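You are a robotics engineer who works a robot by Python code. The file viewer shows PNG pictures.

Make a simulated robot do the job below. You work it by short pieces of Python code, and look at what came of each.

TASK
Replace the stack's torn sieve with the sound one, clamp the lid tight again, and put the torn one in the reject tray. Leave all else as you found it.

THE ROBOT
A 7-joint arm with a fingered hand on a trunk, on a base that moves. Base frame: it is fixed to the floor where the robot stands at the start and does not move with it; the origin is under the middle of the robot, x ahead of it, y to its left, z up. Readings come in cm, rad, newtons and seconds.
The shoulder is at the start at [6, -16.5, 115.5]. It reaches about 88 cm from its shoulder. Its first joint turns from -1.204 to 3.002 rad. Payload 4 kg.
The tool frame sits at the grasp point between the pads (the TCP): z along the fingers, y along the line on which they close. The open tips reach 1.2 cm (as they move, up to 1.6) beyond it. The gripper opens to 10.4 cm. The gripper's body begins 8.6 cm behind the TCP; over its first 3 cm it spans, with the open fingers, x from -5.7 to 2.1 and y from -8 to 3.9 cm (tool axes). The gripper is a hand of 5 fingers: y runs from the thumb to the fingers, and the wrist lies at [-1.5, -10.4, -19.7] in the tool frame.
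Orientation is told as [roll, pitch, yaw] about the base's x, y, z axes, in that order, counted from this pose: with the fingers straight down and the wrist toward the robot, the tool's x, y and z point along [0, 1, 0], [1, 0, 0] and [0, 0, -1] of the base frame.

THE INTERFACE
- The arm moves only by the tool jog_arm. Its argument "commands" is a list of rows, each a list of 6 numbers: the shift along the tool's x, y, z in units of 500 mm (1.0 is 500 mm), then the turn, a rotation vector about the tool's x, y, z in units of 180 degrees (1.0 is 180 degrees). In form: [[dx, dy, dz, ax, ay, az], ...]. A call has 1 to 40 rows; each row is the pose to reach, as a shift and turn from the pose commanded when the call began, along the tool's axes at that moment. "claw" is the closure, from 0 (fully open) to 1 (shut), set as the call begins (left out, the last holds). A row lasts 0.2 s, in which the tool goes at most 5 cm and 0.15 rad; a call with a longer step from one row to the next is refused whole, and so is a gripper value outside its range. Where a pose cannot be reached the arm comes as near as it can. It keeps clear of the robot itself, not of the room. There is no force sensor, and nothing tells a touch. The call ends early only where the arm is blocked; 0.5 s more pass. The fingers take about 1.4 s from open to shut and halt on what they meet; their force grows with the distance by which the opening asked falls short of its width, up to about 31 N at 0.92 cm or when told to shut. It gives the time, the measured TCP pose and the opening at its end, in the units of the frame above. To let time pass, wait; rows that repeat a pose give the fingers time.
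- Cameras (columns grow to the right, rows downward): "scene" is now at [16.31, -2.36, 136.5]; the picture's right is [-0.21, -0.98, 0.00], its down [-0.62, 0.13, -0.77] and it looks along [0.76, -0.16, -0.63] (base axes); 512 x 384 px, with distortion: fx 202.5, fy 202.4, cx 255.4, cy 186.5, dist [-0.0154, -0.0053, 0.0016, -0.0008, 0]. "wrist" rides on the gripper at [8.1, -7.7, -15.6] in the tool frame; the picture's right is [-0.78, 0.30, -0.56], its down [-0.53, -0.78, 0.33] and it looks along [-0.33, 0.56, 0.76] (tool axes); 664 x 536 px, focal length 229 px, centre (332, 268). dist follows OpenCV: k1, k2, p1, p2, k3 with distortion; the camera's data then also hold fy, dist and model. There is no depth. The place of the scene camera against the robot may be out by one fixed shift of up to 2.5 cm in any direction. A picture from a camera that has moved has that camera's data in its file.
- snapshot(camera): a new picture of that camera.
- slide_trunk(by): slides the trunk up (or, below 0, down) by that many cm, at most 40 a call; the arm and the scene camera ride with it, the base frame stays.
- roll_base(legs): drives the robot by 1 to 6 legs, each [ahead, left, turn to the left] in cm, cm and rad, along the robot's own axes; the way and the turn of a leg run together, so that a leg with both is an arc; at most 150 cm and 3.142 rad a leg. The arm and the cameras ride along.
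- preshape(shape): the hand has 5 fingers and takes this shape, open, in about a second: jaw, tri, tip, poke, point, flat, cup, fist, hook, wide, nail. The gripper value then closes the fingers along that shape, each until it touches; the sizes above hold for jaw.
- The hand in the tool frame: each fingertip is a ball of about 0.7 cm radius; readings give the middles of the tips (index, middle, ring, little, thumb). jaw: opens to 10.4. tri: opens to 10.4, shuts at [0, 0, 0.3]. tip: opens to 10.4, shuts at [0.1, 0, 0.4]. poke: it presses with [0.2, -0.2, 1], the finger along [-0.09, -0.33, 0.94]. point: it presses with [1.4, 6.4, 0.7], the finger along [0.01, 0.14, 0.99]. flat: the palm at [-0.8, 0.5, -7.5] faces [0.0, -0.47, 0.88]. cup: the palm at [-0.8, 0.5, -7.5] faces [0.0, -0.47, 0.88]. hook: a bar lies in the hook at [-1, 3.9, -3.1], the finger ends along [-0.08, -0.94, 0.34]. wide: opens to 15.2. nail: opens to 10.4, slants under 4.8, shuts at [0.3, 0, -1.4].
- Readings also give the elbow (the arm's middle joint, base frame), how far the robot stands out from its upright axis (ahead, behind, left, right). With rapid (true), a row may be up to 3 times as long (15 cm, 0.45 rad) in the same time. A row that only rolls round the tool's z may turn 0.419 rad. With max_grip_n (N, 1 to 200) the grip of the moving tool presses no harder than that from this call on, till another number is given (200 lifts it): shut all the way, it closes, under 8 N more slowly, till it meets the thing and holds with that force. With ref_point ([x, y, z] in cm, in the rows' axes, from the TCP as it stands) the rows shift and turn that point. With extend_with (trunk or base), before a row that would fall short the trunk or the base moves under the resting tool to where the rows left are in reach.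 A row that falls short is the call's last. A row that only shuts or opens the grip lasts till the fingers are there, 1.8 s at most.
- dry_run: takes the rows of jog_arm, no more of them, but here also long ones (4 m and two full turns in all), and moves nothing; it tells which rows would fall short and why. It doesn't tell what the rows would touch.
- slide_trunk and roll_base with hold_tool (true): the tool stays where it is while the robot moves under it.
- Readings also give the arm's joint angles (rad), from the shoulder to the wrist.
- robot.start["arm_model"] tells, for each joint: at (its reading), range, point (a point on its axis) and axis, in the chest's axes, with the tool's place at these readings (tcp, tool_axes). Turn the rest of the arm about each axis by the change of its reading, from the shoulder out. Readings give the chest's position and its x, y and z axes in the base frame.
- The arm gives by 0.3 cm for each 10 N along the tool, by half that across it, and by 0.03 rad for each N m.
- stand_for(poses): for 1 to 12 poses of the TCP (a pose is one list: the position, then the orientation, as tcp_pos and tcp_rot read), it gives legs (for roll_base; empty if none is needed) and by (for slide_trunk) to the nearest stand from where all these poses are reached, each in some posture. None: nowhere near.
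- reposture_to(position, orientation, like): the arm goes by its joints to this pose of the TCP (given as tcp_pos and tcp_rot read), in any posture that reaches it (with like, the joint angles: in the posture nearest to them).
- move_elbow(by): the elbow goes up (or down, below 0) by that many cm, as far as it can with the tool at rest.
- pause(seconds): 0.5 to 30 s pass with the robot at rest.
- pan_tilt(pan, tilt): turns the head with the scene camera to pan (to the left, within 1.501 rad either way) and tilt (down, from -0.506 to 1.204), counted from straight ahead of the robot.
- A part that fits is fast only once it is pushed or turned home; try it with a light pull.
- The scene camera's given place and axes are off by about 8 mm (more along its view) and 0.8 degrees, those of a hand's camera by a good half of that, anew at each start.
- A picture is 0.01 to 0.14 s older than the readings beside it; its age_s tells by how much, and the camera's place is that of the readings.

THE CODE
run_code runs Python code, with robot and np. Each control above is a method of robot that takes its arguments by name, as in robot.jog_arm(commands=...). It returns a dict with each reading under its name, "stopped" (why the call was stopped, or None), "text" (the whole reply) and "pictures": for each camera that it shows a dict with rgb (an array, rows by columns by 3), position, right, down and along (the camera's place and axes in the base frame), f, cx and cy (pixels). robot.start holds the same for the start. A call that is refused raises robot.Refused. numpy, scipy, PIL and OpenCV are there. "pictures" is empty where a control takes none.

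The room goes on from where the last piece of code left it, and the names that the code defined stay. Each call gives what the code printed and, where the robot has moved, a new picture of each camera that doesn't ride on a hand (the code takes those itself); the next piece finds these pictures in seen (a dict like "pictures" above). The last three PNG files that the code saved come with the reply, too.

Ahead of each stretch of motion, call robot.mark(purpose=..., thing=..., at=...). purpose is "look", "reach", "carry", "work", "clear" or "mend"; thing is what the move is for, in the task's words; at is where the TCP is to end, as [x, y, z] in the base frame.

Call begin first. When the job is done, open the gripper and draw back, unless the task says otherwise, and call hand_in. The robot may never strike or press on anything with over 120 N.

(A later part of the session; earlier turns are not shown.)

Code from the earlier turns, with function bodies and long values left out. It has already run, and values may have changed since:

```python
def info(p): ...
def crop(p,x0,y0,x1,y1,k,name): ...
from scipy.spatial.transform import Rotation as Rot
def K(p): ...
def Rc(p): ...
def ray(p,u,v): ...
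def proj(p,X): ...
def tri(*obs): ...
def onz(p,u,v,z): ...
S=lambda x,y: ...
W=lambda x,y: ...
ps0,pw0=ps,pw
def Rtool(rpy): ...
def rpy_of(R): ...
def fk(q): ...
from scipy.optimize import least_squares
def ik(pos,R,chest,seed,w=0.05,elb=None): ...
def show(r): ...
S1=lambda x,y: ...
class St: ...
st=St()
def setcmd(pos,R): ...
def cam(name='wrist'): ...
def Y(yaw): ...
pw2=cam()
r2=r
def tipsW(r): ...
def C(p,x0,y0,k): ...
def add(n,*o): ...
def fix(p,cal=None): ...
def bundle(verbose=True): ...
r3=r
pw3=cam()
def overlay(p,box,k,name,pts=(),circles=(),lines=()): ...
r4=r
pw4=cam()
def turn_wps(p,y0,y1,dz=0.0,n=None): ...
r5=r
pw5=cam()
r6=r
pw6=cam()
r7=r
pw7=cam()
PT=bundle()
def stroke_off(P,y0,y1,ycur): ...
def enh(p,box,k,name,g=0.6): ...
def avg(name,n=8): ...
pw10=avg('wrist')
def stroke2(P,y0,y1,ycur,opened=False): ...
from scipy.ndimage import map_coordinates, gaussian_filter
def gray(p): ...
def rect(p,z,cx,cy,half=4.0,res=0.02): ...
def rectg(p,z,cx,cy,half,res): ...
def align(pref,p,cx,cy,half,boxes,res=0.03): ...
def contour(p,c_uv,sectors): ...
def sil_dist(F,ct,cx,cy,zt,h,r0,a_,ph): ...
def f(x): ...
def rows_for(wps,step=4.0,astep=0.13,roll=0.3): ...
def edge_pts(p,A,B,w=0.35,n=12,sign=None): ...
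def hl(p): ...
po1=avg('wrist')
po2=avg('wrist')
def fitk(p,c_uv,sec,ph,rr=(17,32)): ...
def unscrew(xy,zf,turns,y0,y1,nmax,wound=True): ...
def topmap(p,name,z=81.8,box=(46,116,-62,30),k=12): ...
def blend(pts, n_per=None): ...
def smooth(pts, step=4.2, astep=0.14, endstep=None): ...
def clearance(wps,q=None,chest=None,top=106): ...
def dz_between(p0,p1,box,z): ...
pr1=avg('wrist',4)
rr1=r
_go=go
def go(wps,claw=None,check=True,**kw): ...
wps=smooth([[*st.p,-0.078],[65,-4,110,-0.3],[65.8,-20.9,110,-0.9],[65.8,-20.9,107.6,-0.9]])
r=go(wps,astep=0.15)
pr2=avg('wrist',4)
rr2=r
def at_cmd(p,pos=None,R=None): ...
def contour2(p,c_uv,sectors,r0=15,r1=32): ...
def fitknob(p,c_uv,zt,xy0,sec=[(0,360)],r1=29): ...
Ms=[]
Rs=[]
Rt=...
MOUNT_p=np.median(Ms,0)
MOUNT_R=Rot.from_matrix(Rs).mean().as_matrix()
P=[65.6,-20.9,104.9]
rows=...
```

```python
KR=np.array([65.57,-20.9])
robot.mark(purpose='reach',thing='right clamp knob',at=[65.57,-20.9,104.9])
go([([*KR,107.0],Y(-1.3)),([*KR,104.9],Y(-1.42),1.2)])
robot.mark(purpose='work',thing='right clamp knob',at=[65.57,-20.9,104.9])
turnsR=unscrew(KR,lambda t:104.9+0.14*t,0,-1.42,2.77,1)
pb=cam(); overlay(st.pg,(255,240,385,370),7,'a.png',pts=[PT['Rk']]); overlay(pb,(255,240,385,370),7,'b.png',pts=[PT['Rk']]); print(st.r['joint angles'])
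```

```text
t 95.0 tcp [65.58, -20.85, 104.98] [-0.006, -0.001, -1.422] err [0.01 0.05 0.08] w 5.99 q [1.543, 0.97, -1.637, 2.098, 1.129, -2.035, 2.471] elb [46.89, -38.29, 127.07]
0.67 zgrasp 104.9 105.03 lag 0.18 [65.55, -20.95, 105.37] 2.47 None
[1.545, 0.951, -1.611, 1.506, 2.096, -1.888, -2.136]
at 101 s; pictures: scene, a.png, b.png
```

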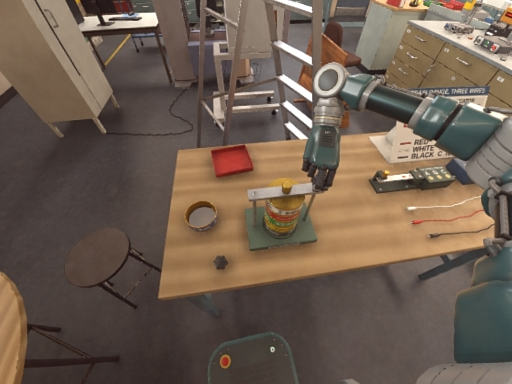

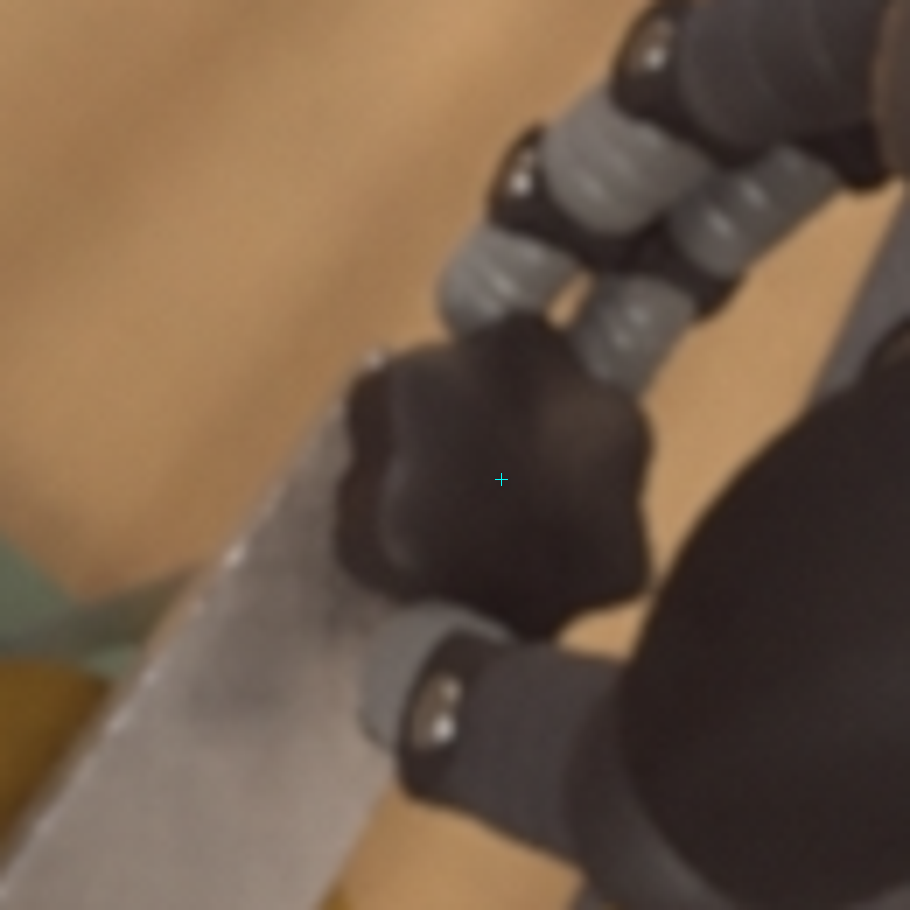

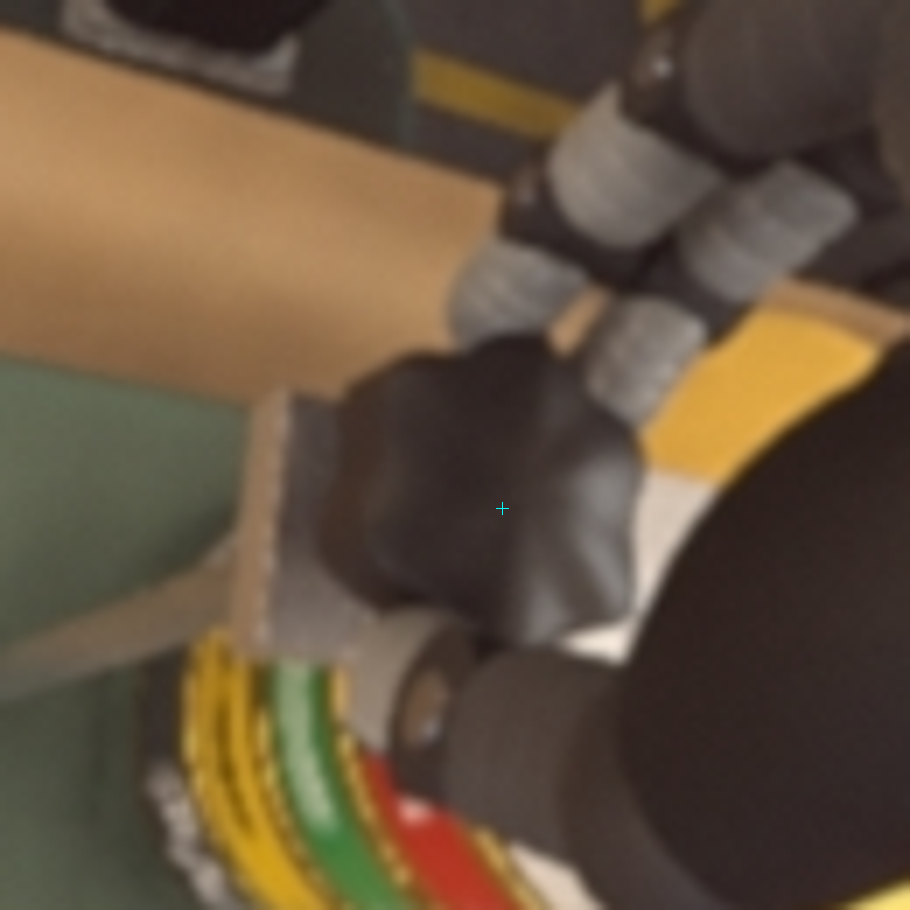

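```python
def stroke(P,y0,y1,yc,dz=0.1,end=None):
    P=np.array(P,float)
    go([(P,None)]*3,claw=0.42,quiet=True,check=False)
    go(turn_wps(P,yc,y0),roll=0.4,quiet=True)
    go([(P,None)],claw=1.0,quiet=True); st.pg=cam(); g=st.r
    w=([(P+[0,0,dz],None)] if dz else [])+turn_wps(P+[0,0,dz],y0,y1)+([(P+[0,0,end],None)] if end else [])
    r=go(w,roll=0.3,quiet=True)
    print('grip',g['tcp_pos'],g['grip_width'],'end',r['tcp_pos'],r['tcp_rot'],'lag',round(st.p[2]-r['tcp_pos'][2],2),r['grip_width'],r['stopped'])
    return r
go([([*KR,105.2],Y(2.88)),([*KR,105.2],Y(2.99))]); turnsR=0.70
for i in range(4):
    stroke([*KR,104.85+0.14*turnsR],-1.2,2.99,2.99); turnsR+=2/3
r=stroke([*KR,104.85+0.14*turnsR],-1.2,2.99,2.99,dz=0.2,end=0.7); turnsR+=2/3
pb=cam(); overlay(st.pg,(255,240,385,370),7,'a.png',pts=[PT['Rk']]); overlay(pb,(255,240,385,370),7,'b.png',pts=[PT['Rk']]); print(turnsR,st.p)
```

```text
t 101.3 tcp [65.55, -20.96, 105.33] [-0.005, -0.006, 2.982] err [-0.02 -0.06  0.13] w 2.43 q [1.58, 0.909, -1.676, 1.513, 2.046, -1.936, -2.313] elb [48.34, -37.17, 128.13]
grip [65.63, -20.87, 105.25] 3.23 end [65.64, -21.06, 105.26] [-0.006, -0.005, 2.981] lag -0.21 2.81 None
grip [65.56, -20.96, 105.17] 3.0 end [65.52, -20.91, 105.32] [-0.01, -0.007, 2.983] lag -0.18 2.71 None
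grip [65.54, -20.73, 105.26] 2.9 end [65.72, -21.05, 105.31] [-0.007, -0.008, 2.982] lag -0.08 2.78 None
grip [65.62, -20.71, 105.3] 3.36 end [65.74, -20.85, 105.55] [-0.007, -0.003, 2.982] lag -0.22 2.75 None
grip [65.54, -20.76, 105.5] 3.19 end [65.61, -21.03, 105.7] [-0.009, -0.003, 2.982] lag 0.32 2.52 None
4.033333333333333 [ 65.57 -20.9  106.02]
at 155 s; pictures: scene, a.png, b.png
```

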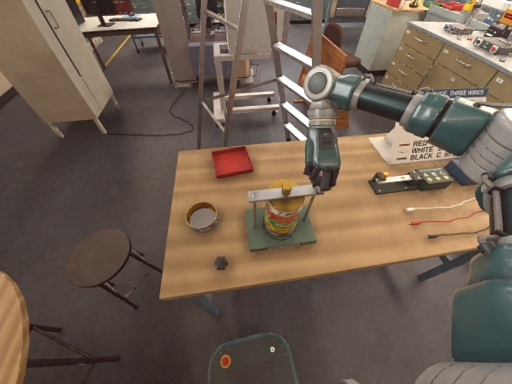

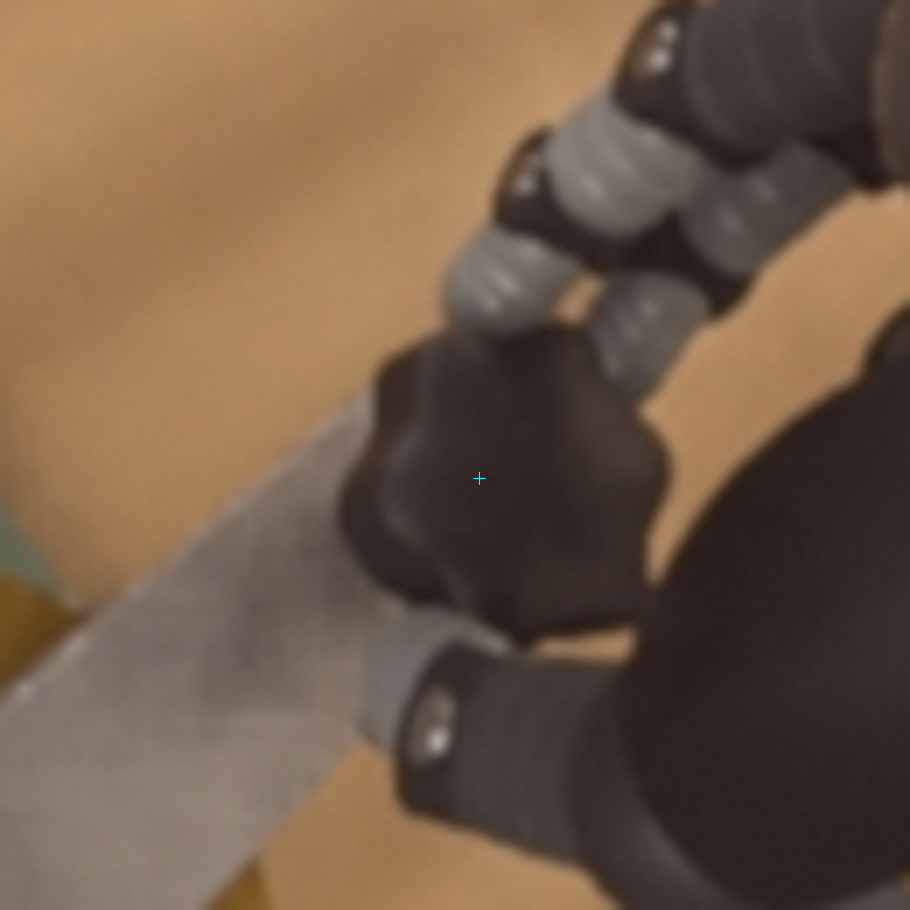

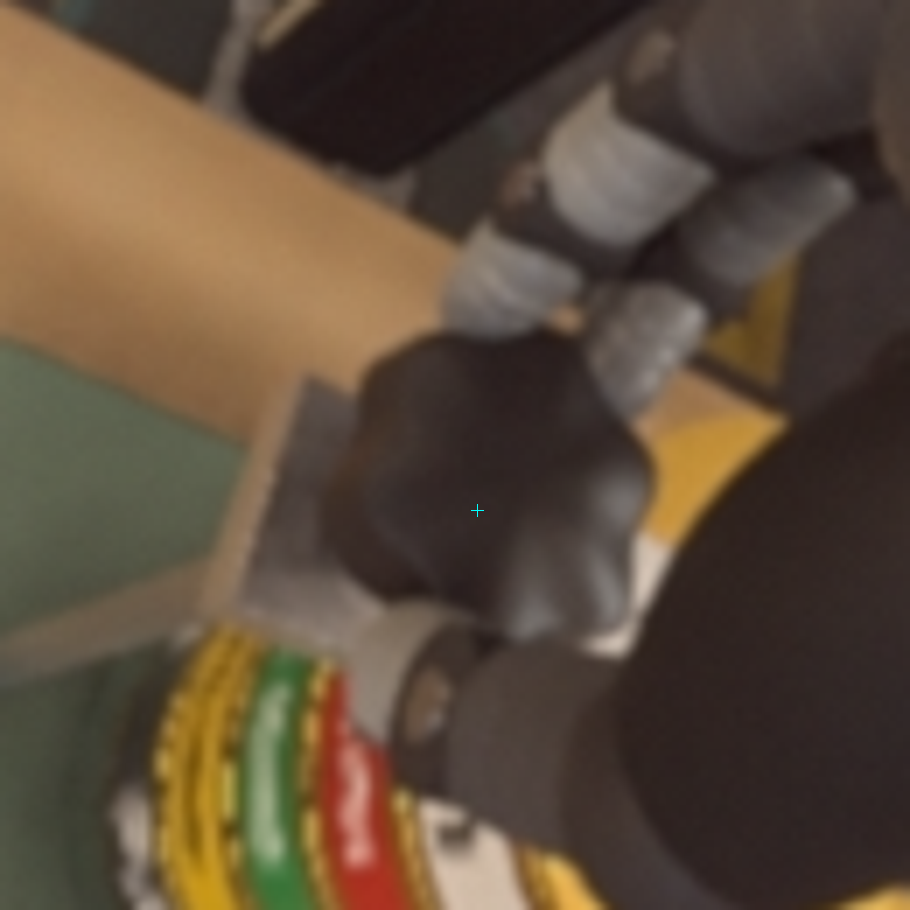

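```python
pb0=cam()
r=go(turn_wps(st.p,2.99,3.6),roll=0.2); turnsR+=0.097
pb=cam(); overlay(pb,(255,240,385,370),7,'b.png',pts=[PT['Rk']])
```

```text
t 156.0 tcp [65.68, -20.72, 106.27] [-0.003, -0.005, -2.681] err [0.11 0.18 0.25] w 2.81 q [1.792, 0.813, -1.962, 1.632, 1.911, -1.953, -2.813] elb [50.18, -34.75, 133.26]
at 156 s; pictures: scene, b.png
```

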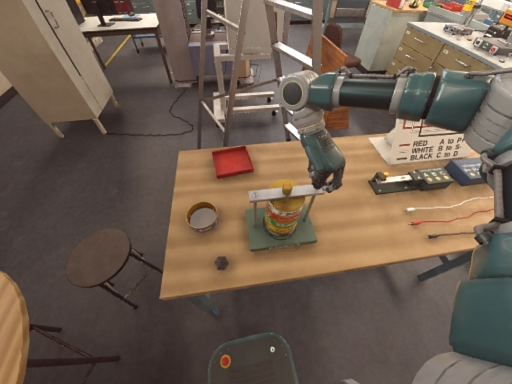

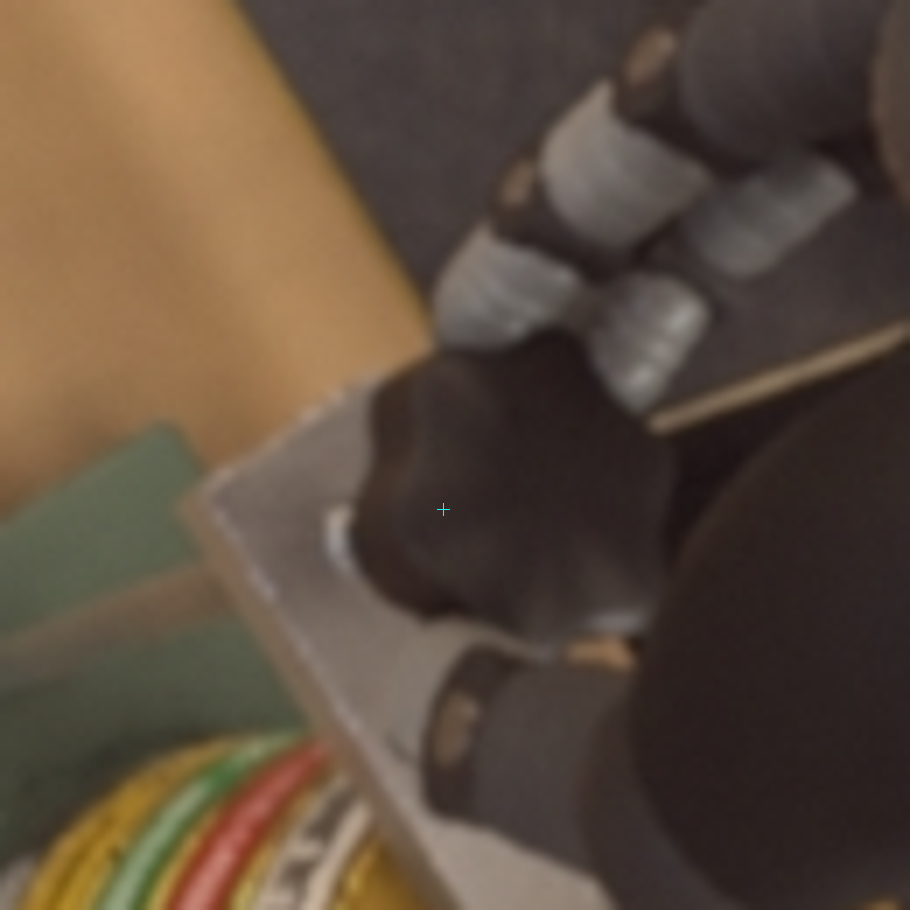

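```python
robot.mark(purpose='carry',thing='right clamp knob',at=[54,-30,84.4])
r=go([(st.p+[0,0,2.6],None,0.9)]); pr3=avg('wrist',4); sr3=avg('scene',6); print(r['fingertips']); pr3c=at_cmd(pr3)
enh(pr3,(240,250,380,390),7,'a.png'); enh(sr3,(240,140,360,215),9,'b.png',1)
wps=smooth([[*st.p,3.6],[65,-22.5,110,3.2],[59,-29,104,1.3],[54,-30,90,0.46],[54,-30,85.2,0.46]]); print(len(wps)); clearance(wps)
print(robot.dry_run(commands=rows_for(wps,astep=0.15)[0])['text'][:200])
```

```text
t 157.1 tcp [65.61, -20.68, 108.77] [-0.003, -0.005, -2.683] err [0.04 0.22 0.15] w 2.86 q [1.876, 0.805, -2.002, 1.635, 1.969, -1.976, -2.817] elb [49.99, -34.77, 135.02]
[[0.88, 2.15, 0.39], [-0.88, 2.32, 0.32], [-2.49, -0.4, -6.62], [-3.64, -0.63, -7.11], [0.14, -2.24, 0.31]]
24
min axis distance 18.8 at 7 ik err 0.02 joint margin 0.0 end q [ 1.76  1.7  -2.57  2.01  1.06 -0.23  0.08] elbow [ 23.23 -45.61 126.1 ]
every row is in reach
fingertips at the last pose, as now bent (base frame): [[55.5, -28.1, 85.0], [56.4, -29.7, 85.1], [54.7, -32.3, 92.0], [55.1, -33.5, 92.5], [51.8, -30.8, 85.2]]
at 157 s; pictures: scene, a.png, b.png
```

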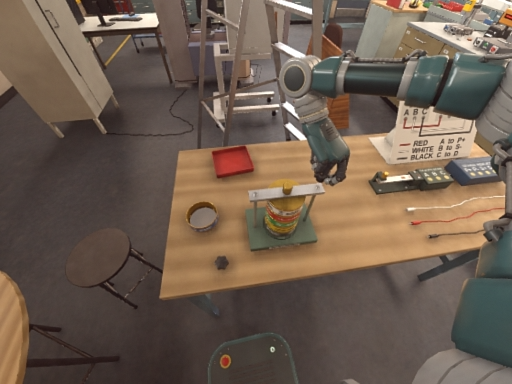

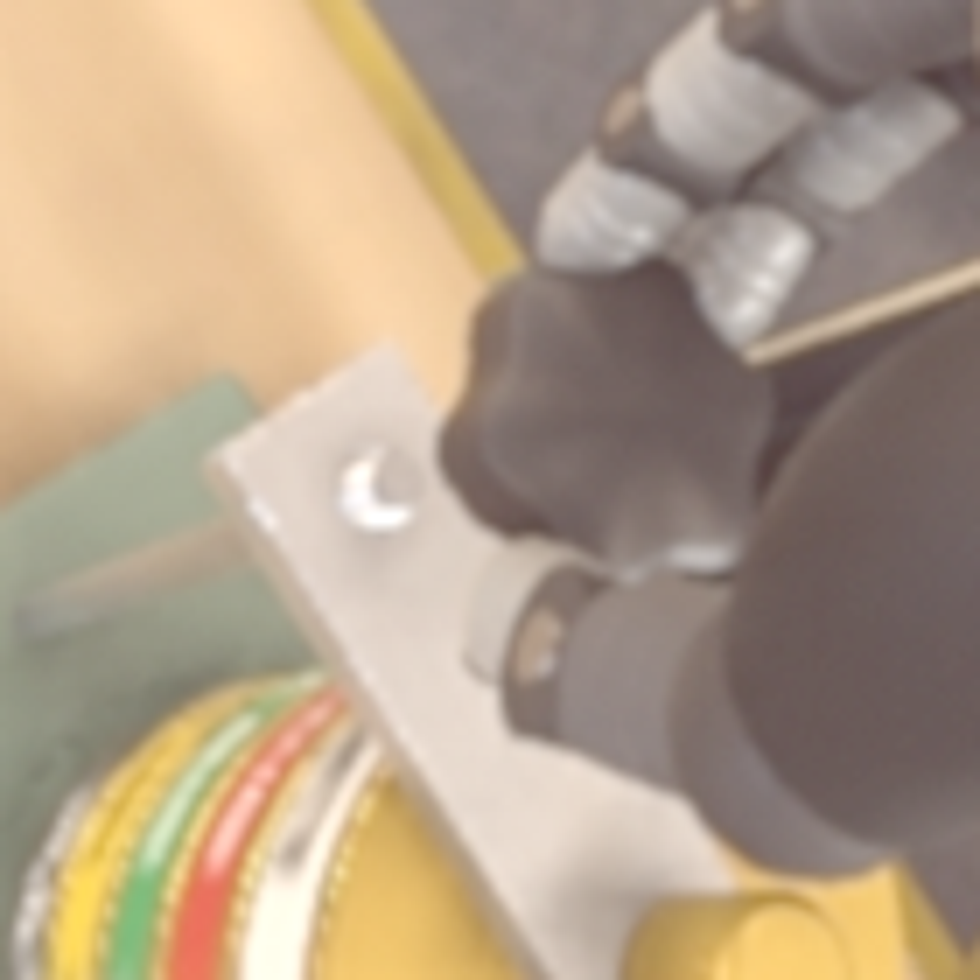

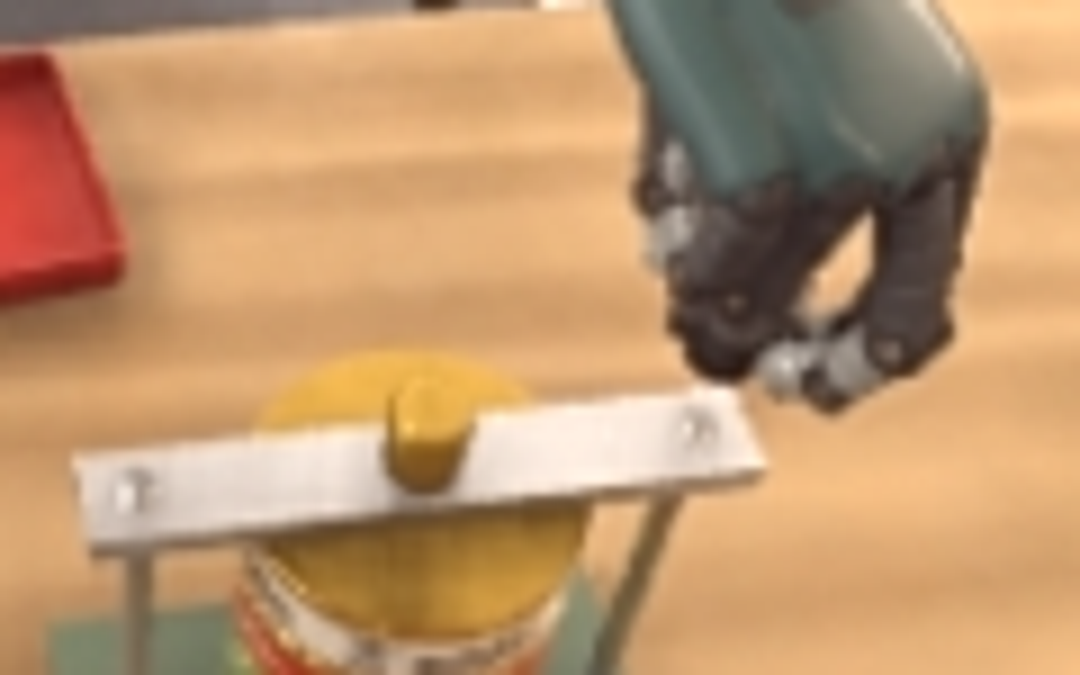

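```python
r=go(wps,astep=0.15); p_a=cam()
r=go([([54,-30,84.7],None)]); p_b=cam()
overlay(p_b,(0,0,664,536),1.6,'a.png',pts=list(PT.values()))
```

```text
t 162.4 tcp [53.96, -30.12, 85.53] [0.003, 0.007, 0.458] err [-0.04 -0.12  0.33] w 2.63 q [1.51, 1.677, -2.33, 2.019, 1.023, -0.211, 0.154] elb [23.74, -45.46, 127.19]
t 163.8 tcp [53.86, -29.96, 84.94] [0.002, 0.009, 0.458] err [-0.14  0.04  0.24] w 2.8 q [1.529, 1.662, -2.368, 2.011, 0.946, -0.197, 0.232] elb [24.21, -45.63, 127.22]
at 164 s; pictures: scene, a.png
```

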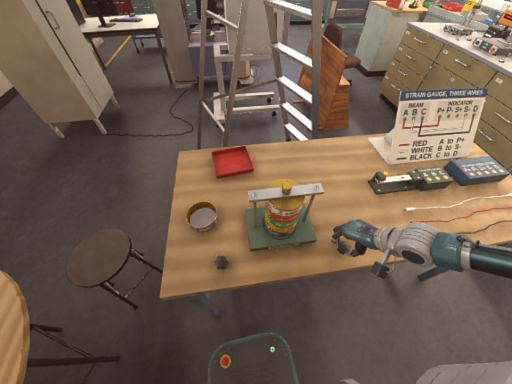

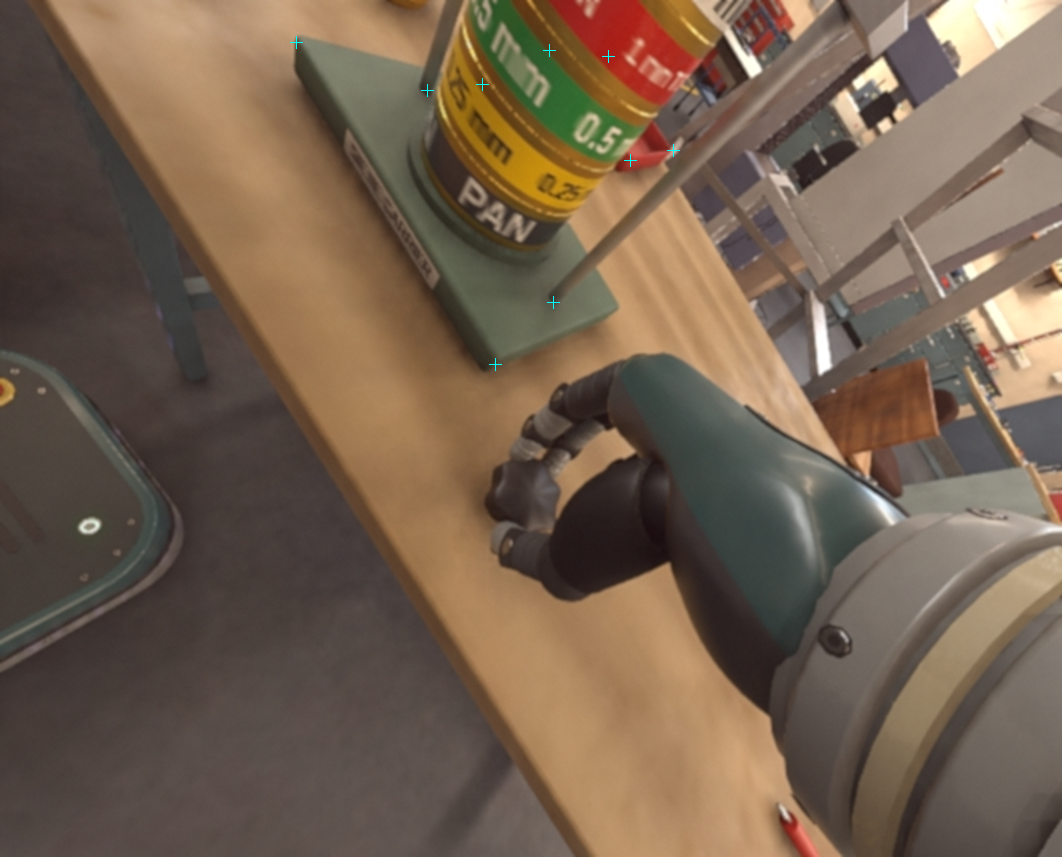

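```python
BOX=(205,70,345,200)
print(dz_between(p_a,p_b,BOX,85))
def sync(r,g=0.6,z=True):
    d=np.array(r['tcp_pos'])-st.p
    if not z: d[2]=0
    st.p=st.p+g*d; st.R=Rot.from_rotvec(g*Rot.from_matrix(Rtool(r['tcp_rot'])@st.R.T).as_rotvec()).as_matrix()@st.R
sync(r,0.9); print(st.p,rpy_of(st.R))
r=go([([53.9,-30,84.5],Y(0.46))]); p_c=cam(); d1=dz_between(p_b,p_c,BOX,85); print(d1)
crop(p_b,180,0,480,240,4,'a.png'); pside=p_b
```

```text
-0.651
[ 53.87 -29.96  84.92] [0.   0.01 0.46]
t 164.3 tcp [53.9, -29.83, 84.51] [0.002, 0.002, 0.458] err [0.   0.17 0.01] w 2.8 q [1.553, 1.651, -2.409, 2.002, 0.866, -0.178, 0.309] elb [24.99, -45.59, 127.11]
-0.364
at 164 s; pictures: scene, a.png
```

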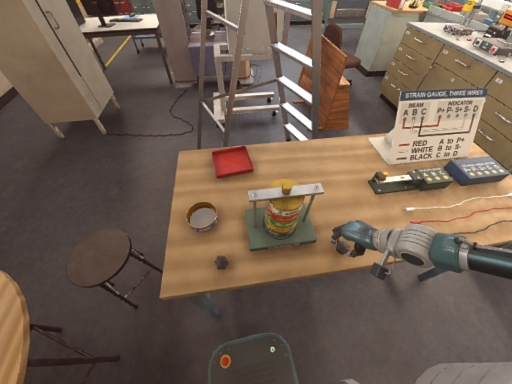

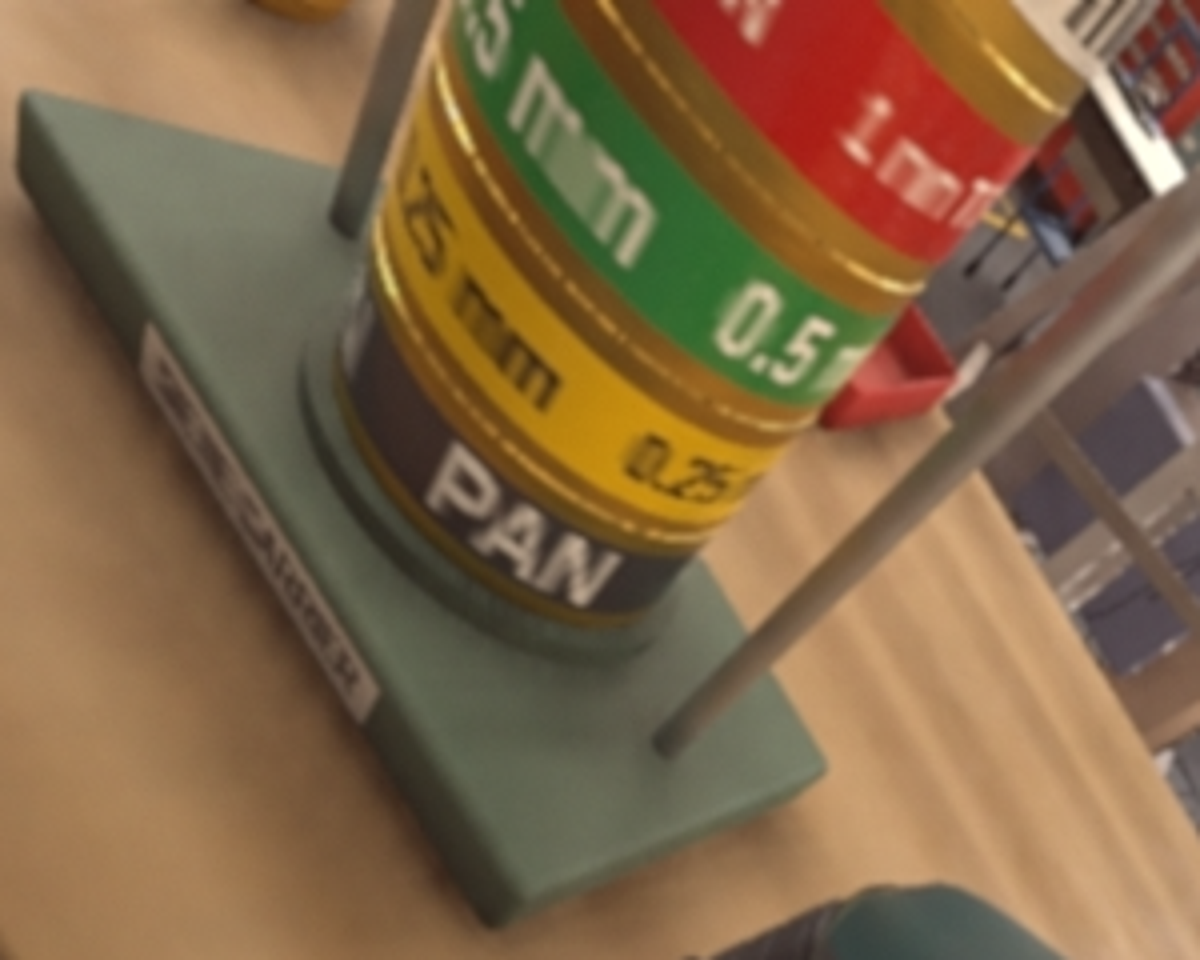

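```python
r=go([([53.9,-30,84.2],None)]); p_d=cam(); d1=dz_between(p_c,p_d,BOX,85); print(d1)
if d1>-0.22:
    setR=dict(p=np.array([53.9,-30,84.5+d1]),yaw=0.46,pic=p_d)
    robot.mark(purpose='clear',thing='right clamp knob',at=[53.9,-30,92])
    go([(setR['p'],None)]*3,claw=0.42); pkR=cam(); crop(pkR,255,240,385,370,6,'c.png')
sclear=avg('scene',6); enh(sclear,(235,165,335,260),10,'b.png',1)
```

```text
t 165.1 tcp [53.92, -29.79, 84.45] [-0.002, -0.003, 0.46] err [0.02 0.21 0.25] w 2.62 q [1.573, 1.644, -2.436, 1.997, 0.81, -0.168, 0.365] elb [24.73, -45.41, 127.22]
-0.074
t 166.3 tcp [53.89, -29.82, 84.45] [0.0, -0.001, 0.46] err [-0.01  0.18  0.02] w 5.8 q [1.564, 1.646, -2.426, 1.998, 0.827, -0.169, 0.347] elb [24.81, -45.41, 127.03]
at 166 s; pictures: scene, c.png, b.png
```

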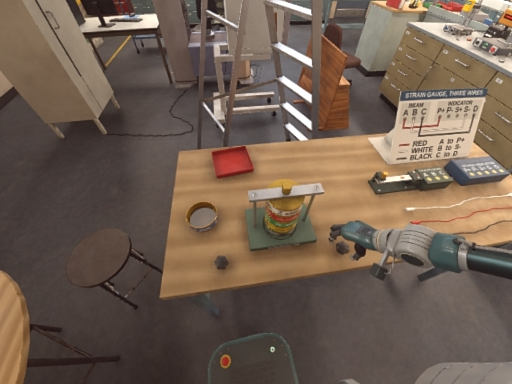

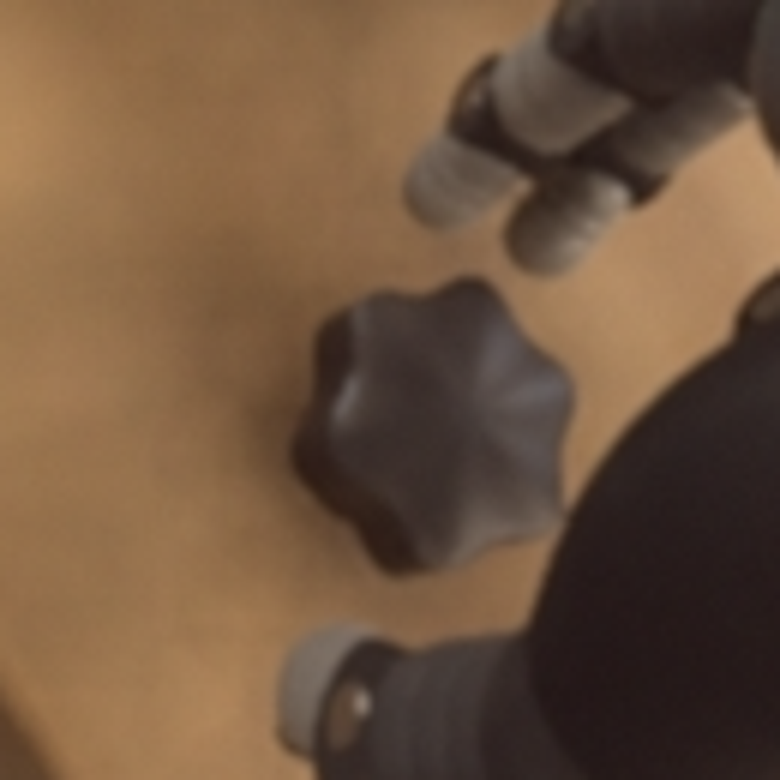

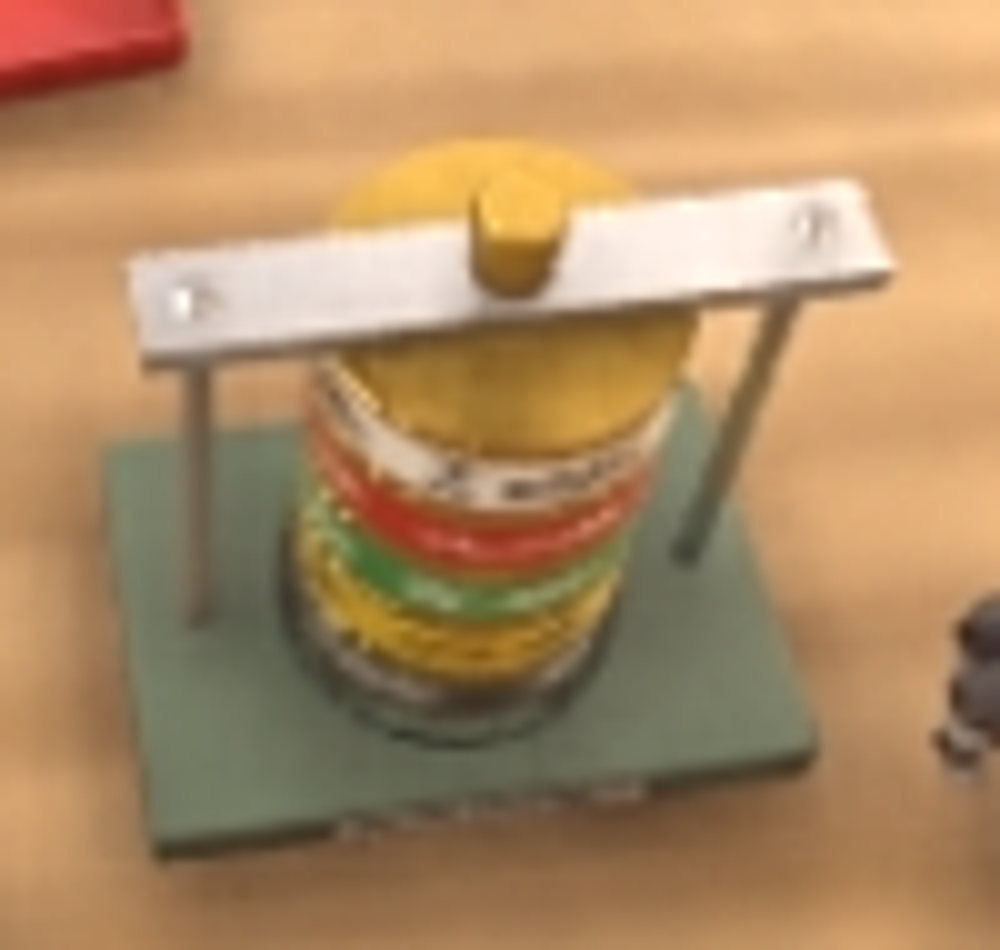

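```python
LC=np.array([66.05,-12.47])
robot.mark(purpose='reach',thing='lid',at=[66.05,-12.47,104.1])
wps=smooth([[*st.p,0.46],[53.9,-30,91,0.46],[56,-29,108.5,0.7],[66.05,-12.47,109.5,1.0],[66.05,-12.47,106.8,1.0]]); clearance(wps)
r=go(wps,astep=0.15); sync(r); pL1=avg('wrist',4); rL1=r; pL1c=at_cmd(pL1)
overlay(pL1c,(200,190,420,470),4,'a.png',pts=list(tipsW(r))+[PT['brass'],[66.5,-4.02,103.1],[65.56,-20.88,103.1]],circles=[(PT['brass'],1.1),([*LC,101.3],5.3)])
```

```text
min axis distance 16.4 at 10 ik err 0.02 joint margin 0.31 end q [ 1.66  1.26 -1.75  2.07  1.71 -0.85 -0.26] elbow [ 38.2  -43.73 129.35]
t 169.6 tcp [66.13, -12.46, 106.71] [0.002, 0.001, 1.004] err [ 0.08  0.01 -0.09] w 6.09 q [1.466, 1.272, -1.511, 2.079, 1.667, -0.92, -0.246] elb [37.88, -43.27, 127.5]
at 170 s; pictures: scene, a.png
```

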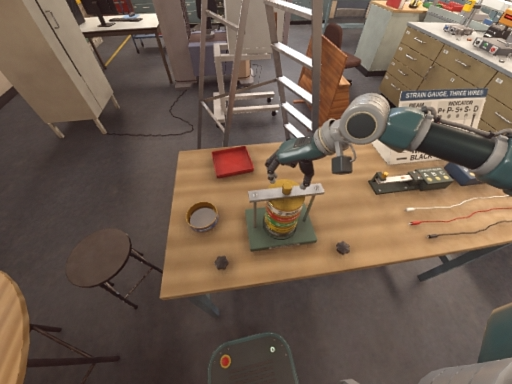

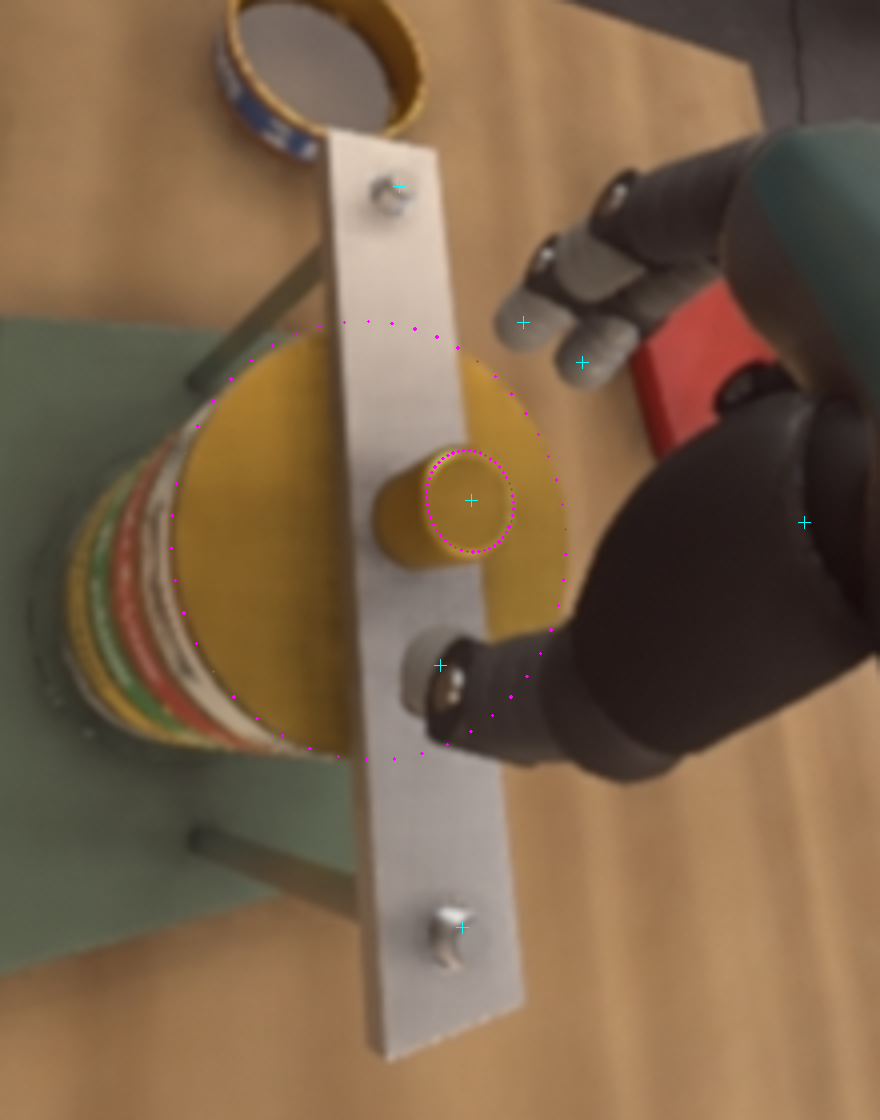

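```python
LC=np.array([66.05,-12.5])
go([([*LC,104.1],Y(1.0),1.2)],claw=0.55,check=False)
r=go([(st.p,None)],claw=1.0); print(r['fingertips']); pL2=avg('wrist',4); rL2=r; pL2c=at_cmd(pL2)
robot.mark(purpose='carry',thing='lid',at=[75,-36,86])
r=go([([*LC,104.9],None,0.3),([*LC,107.4],None,0.8)]); pL3=avg('wrist',4); sL3=avg('scene',6); rL3=r; pL3c=at_cmd(pL3); print(r['fingertips'])
crop(pL2,200,180,420,470,4,'a.png'); crop(pL3,200,180,420,470,4,'b.png'); enh(sL3,(235,155,335,250),10,'c.png',1)
```

```text
t 170.7 tcp [65.92, -12.42, 104.18] [0.002, 0.001, 1.004] err [-0.13  0.08  0.08] w 4.68 q [1.447, 1.269, -1.576, 2.075, 1.628, -0.85, -0.255] elb [37.84, -43.5, 127.3]
t 172.9 tcp [65.91, -12.48, 104.18] [0.002, 0.001, 1.004] err [-0.14  0.02  0.08] w 1.53 q [1.445, 1.271, -1.576, 2.073, 1.63, -0.85, -0.26] elb [37.87, -43.34, 127.09]
[[1.01, 1.2, 0.4], [-0.84, 1.42, 0.29], [-2.52, -0.75, -6.03], [-3.56, -0.79, -6.53], [-0.05, -1.76, 0.21]]
t 174.8 tcp [66.13, -12.56, 107.58] [-0.001, 0.0, 1.0] err [ 0.08 -0.06  0.18] w 1.13 q [1.496, 1.276, -1.524, 2.084, 1.681, -0.929, -0.243] elb [37.67, -43.66, 128.1]
[[1.11, 0.08, -0.01], [-1.69, 1.65, 0.38], [-2.52, -0.41, -6.59], [-3.66, -0.57, -6.98], [0.72, -0.73, -0.06]]
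at 175 s; pictures: scene, a.png, b.png, c.png
```

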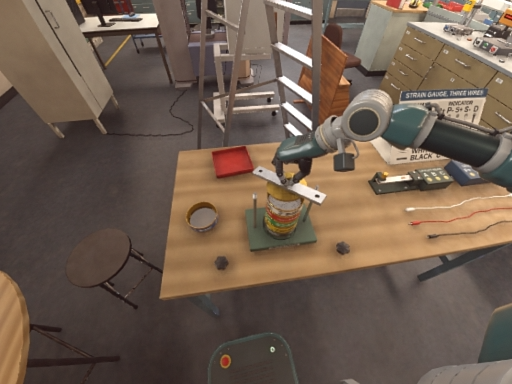

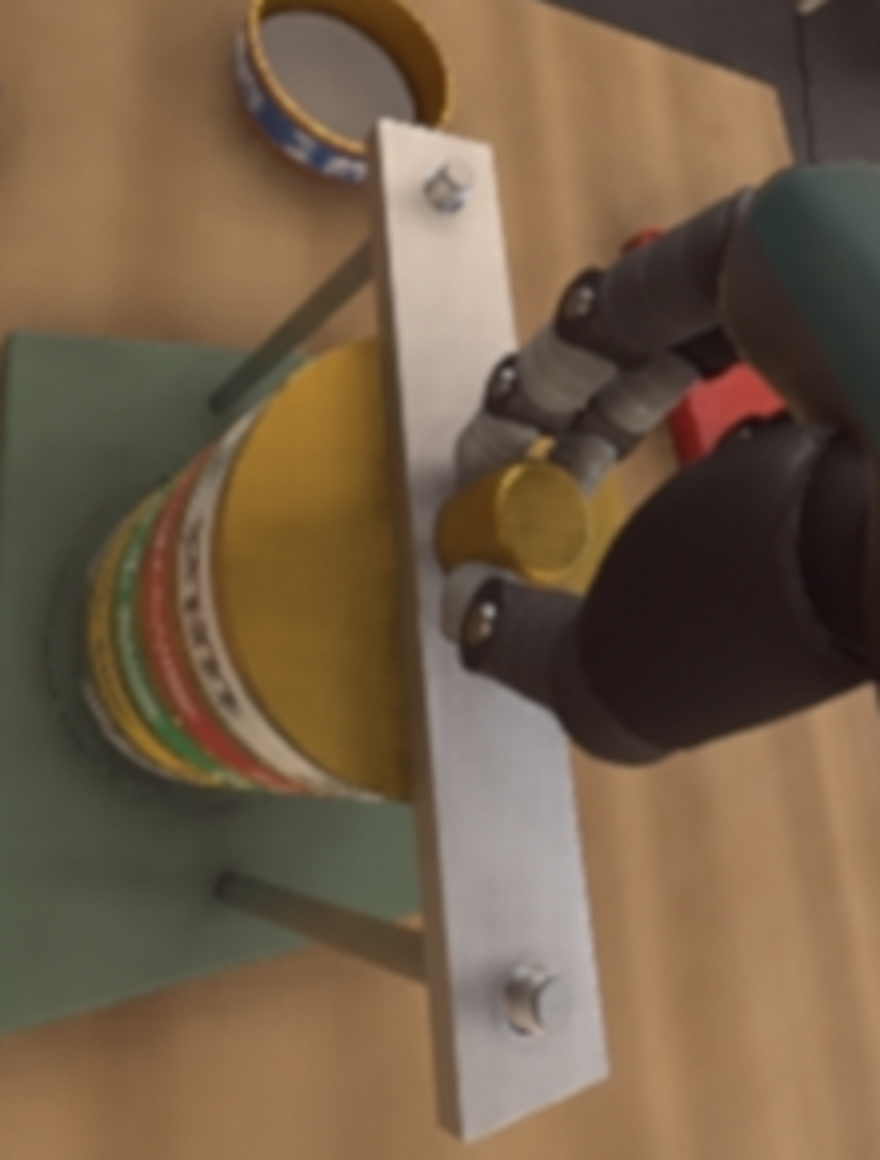

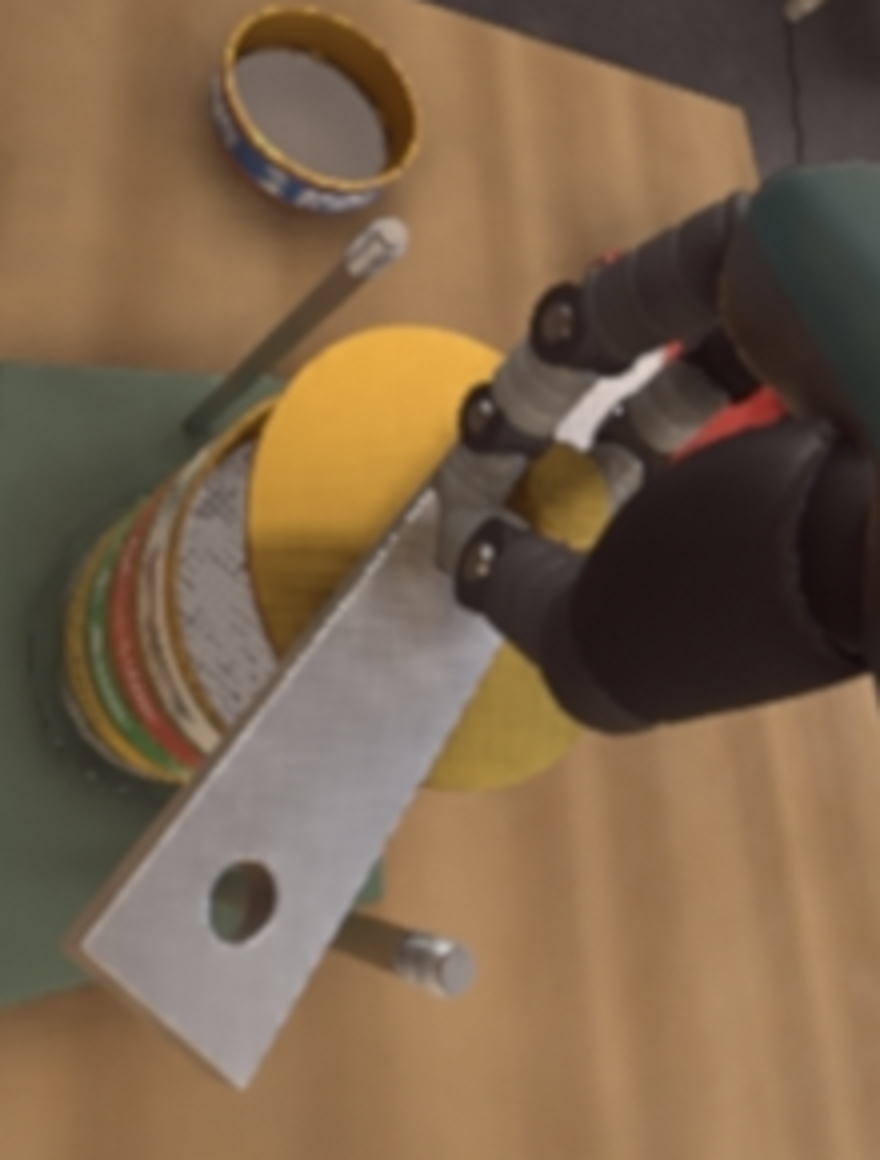

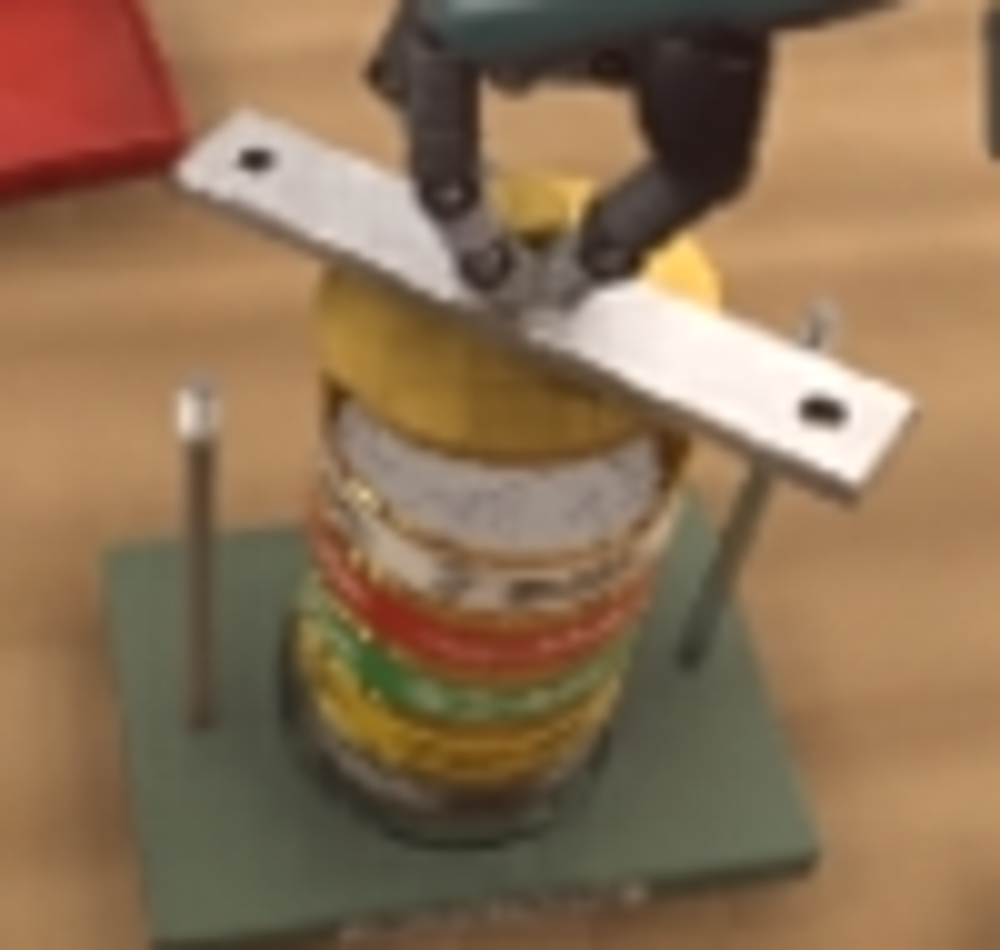

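```python
r=robot.pause(seconds=1.0); print(r['fingertips'],r['grip_width']); pL4=avg('wrist',4)
# bar model from the seated pictures
w2=C(pL2c,200,180,4); w1=C(pL1c,200,190,4); sc=C(sclear,235,165,10)
for n,(a_,b_,c_) in dict(FL=((383,118),(331,128),(145,355)),BL=((491,143),(436,152),(128,262)),FR=((463,1143),(388,1061),(897,270)),BR=((610,1075),(525,1001),(858,180))).items():
    print(n,onz(fix(pL2c),*w2(*a_)[1:],102.5),onz(fix(pL1c),*w1(*b_)[1:],102.5),onz(fix(sclear),*sc(*c_)[1:],102.5))
d=np.abs(pL4['rgb'].astype(float)-pL3['rgb']).mean(2); print(d[380:450,220:300].mean(),d[100:150,100:200].mean())
crop(pL4,200,180,420,470,4,'b.png')
```

```text
[[0.87, 0.41, 0.42], [-0.88, 0.25, 0.26], [-2.49, -0.66, -5.54], [-3.6, -0.77, -6.26], [0.06, -0.47, 0.28]] 0.0
FL [ 65.26  -2.28 102.5 ] [ 65.05  -2.22 102.5 ] [ 64.91  -2.2  102.5 ]
BL [ 68.38  -2.39 102.5 ] [ 68.19  -2.45 102.5 ] [ 68.    -2.29 102.5 ]
FR [ 63.98 -22.77 102.5 ] [ 63.92 -22.73 102.5 ] [ 63.73 -22.71 102.5 ]
BR [ 67.25 -22.98 102.5 ] [ 67.14 -22.86 102.5 ] [ 66.92 -22.92 102.5 ]
38.14035714285714 4.424866666666667
at 176 s; pictures: scene, b.png
```

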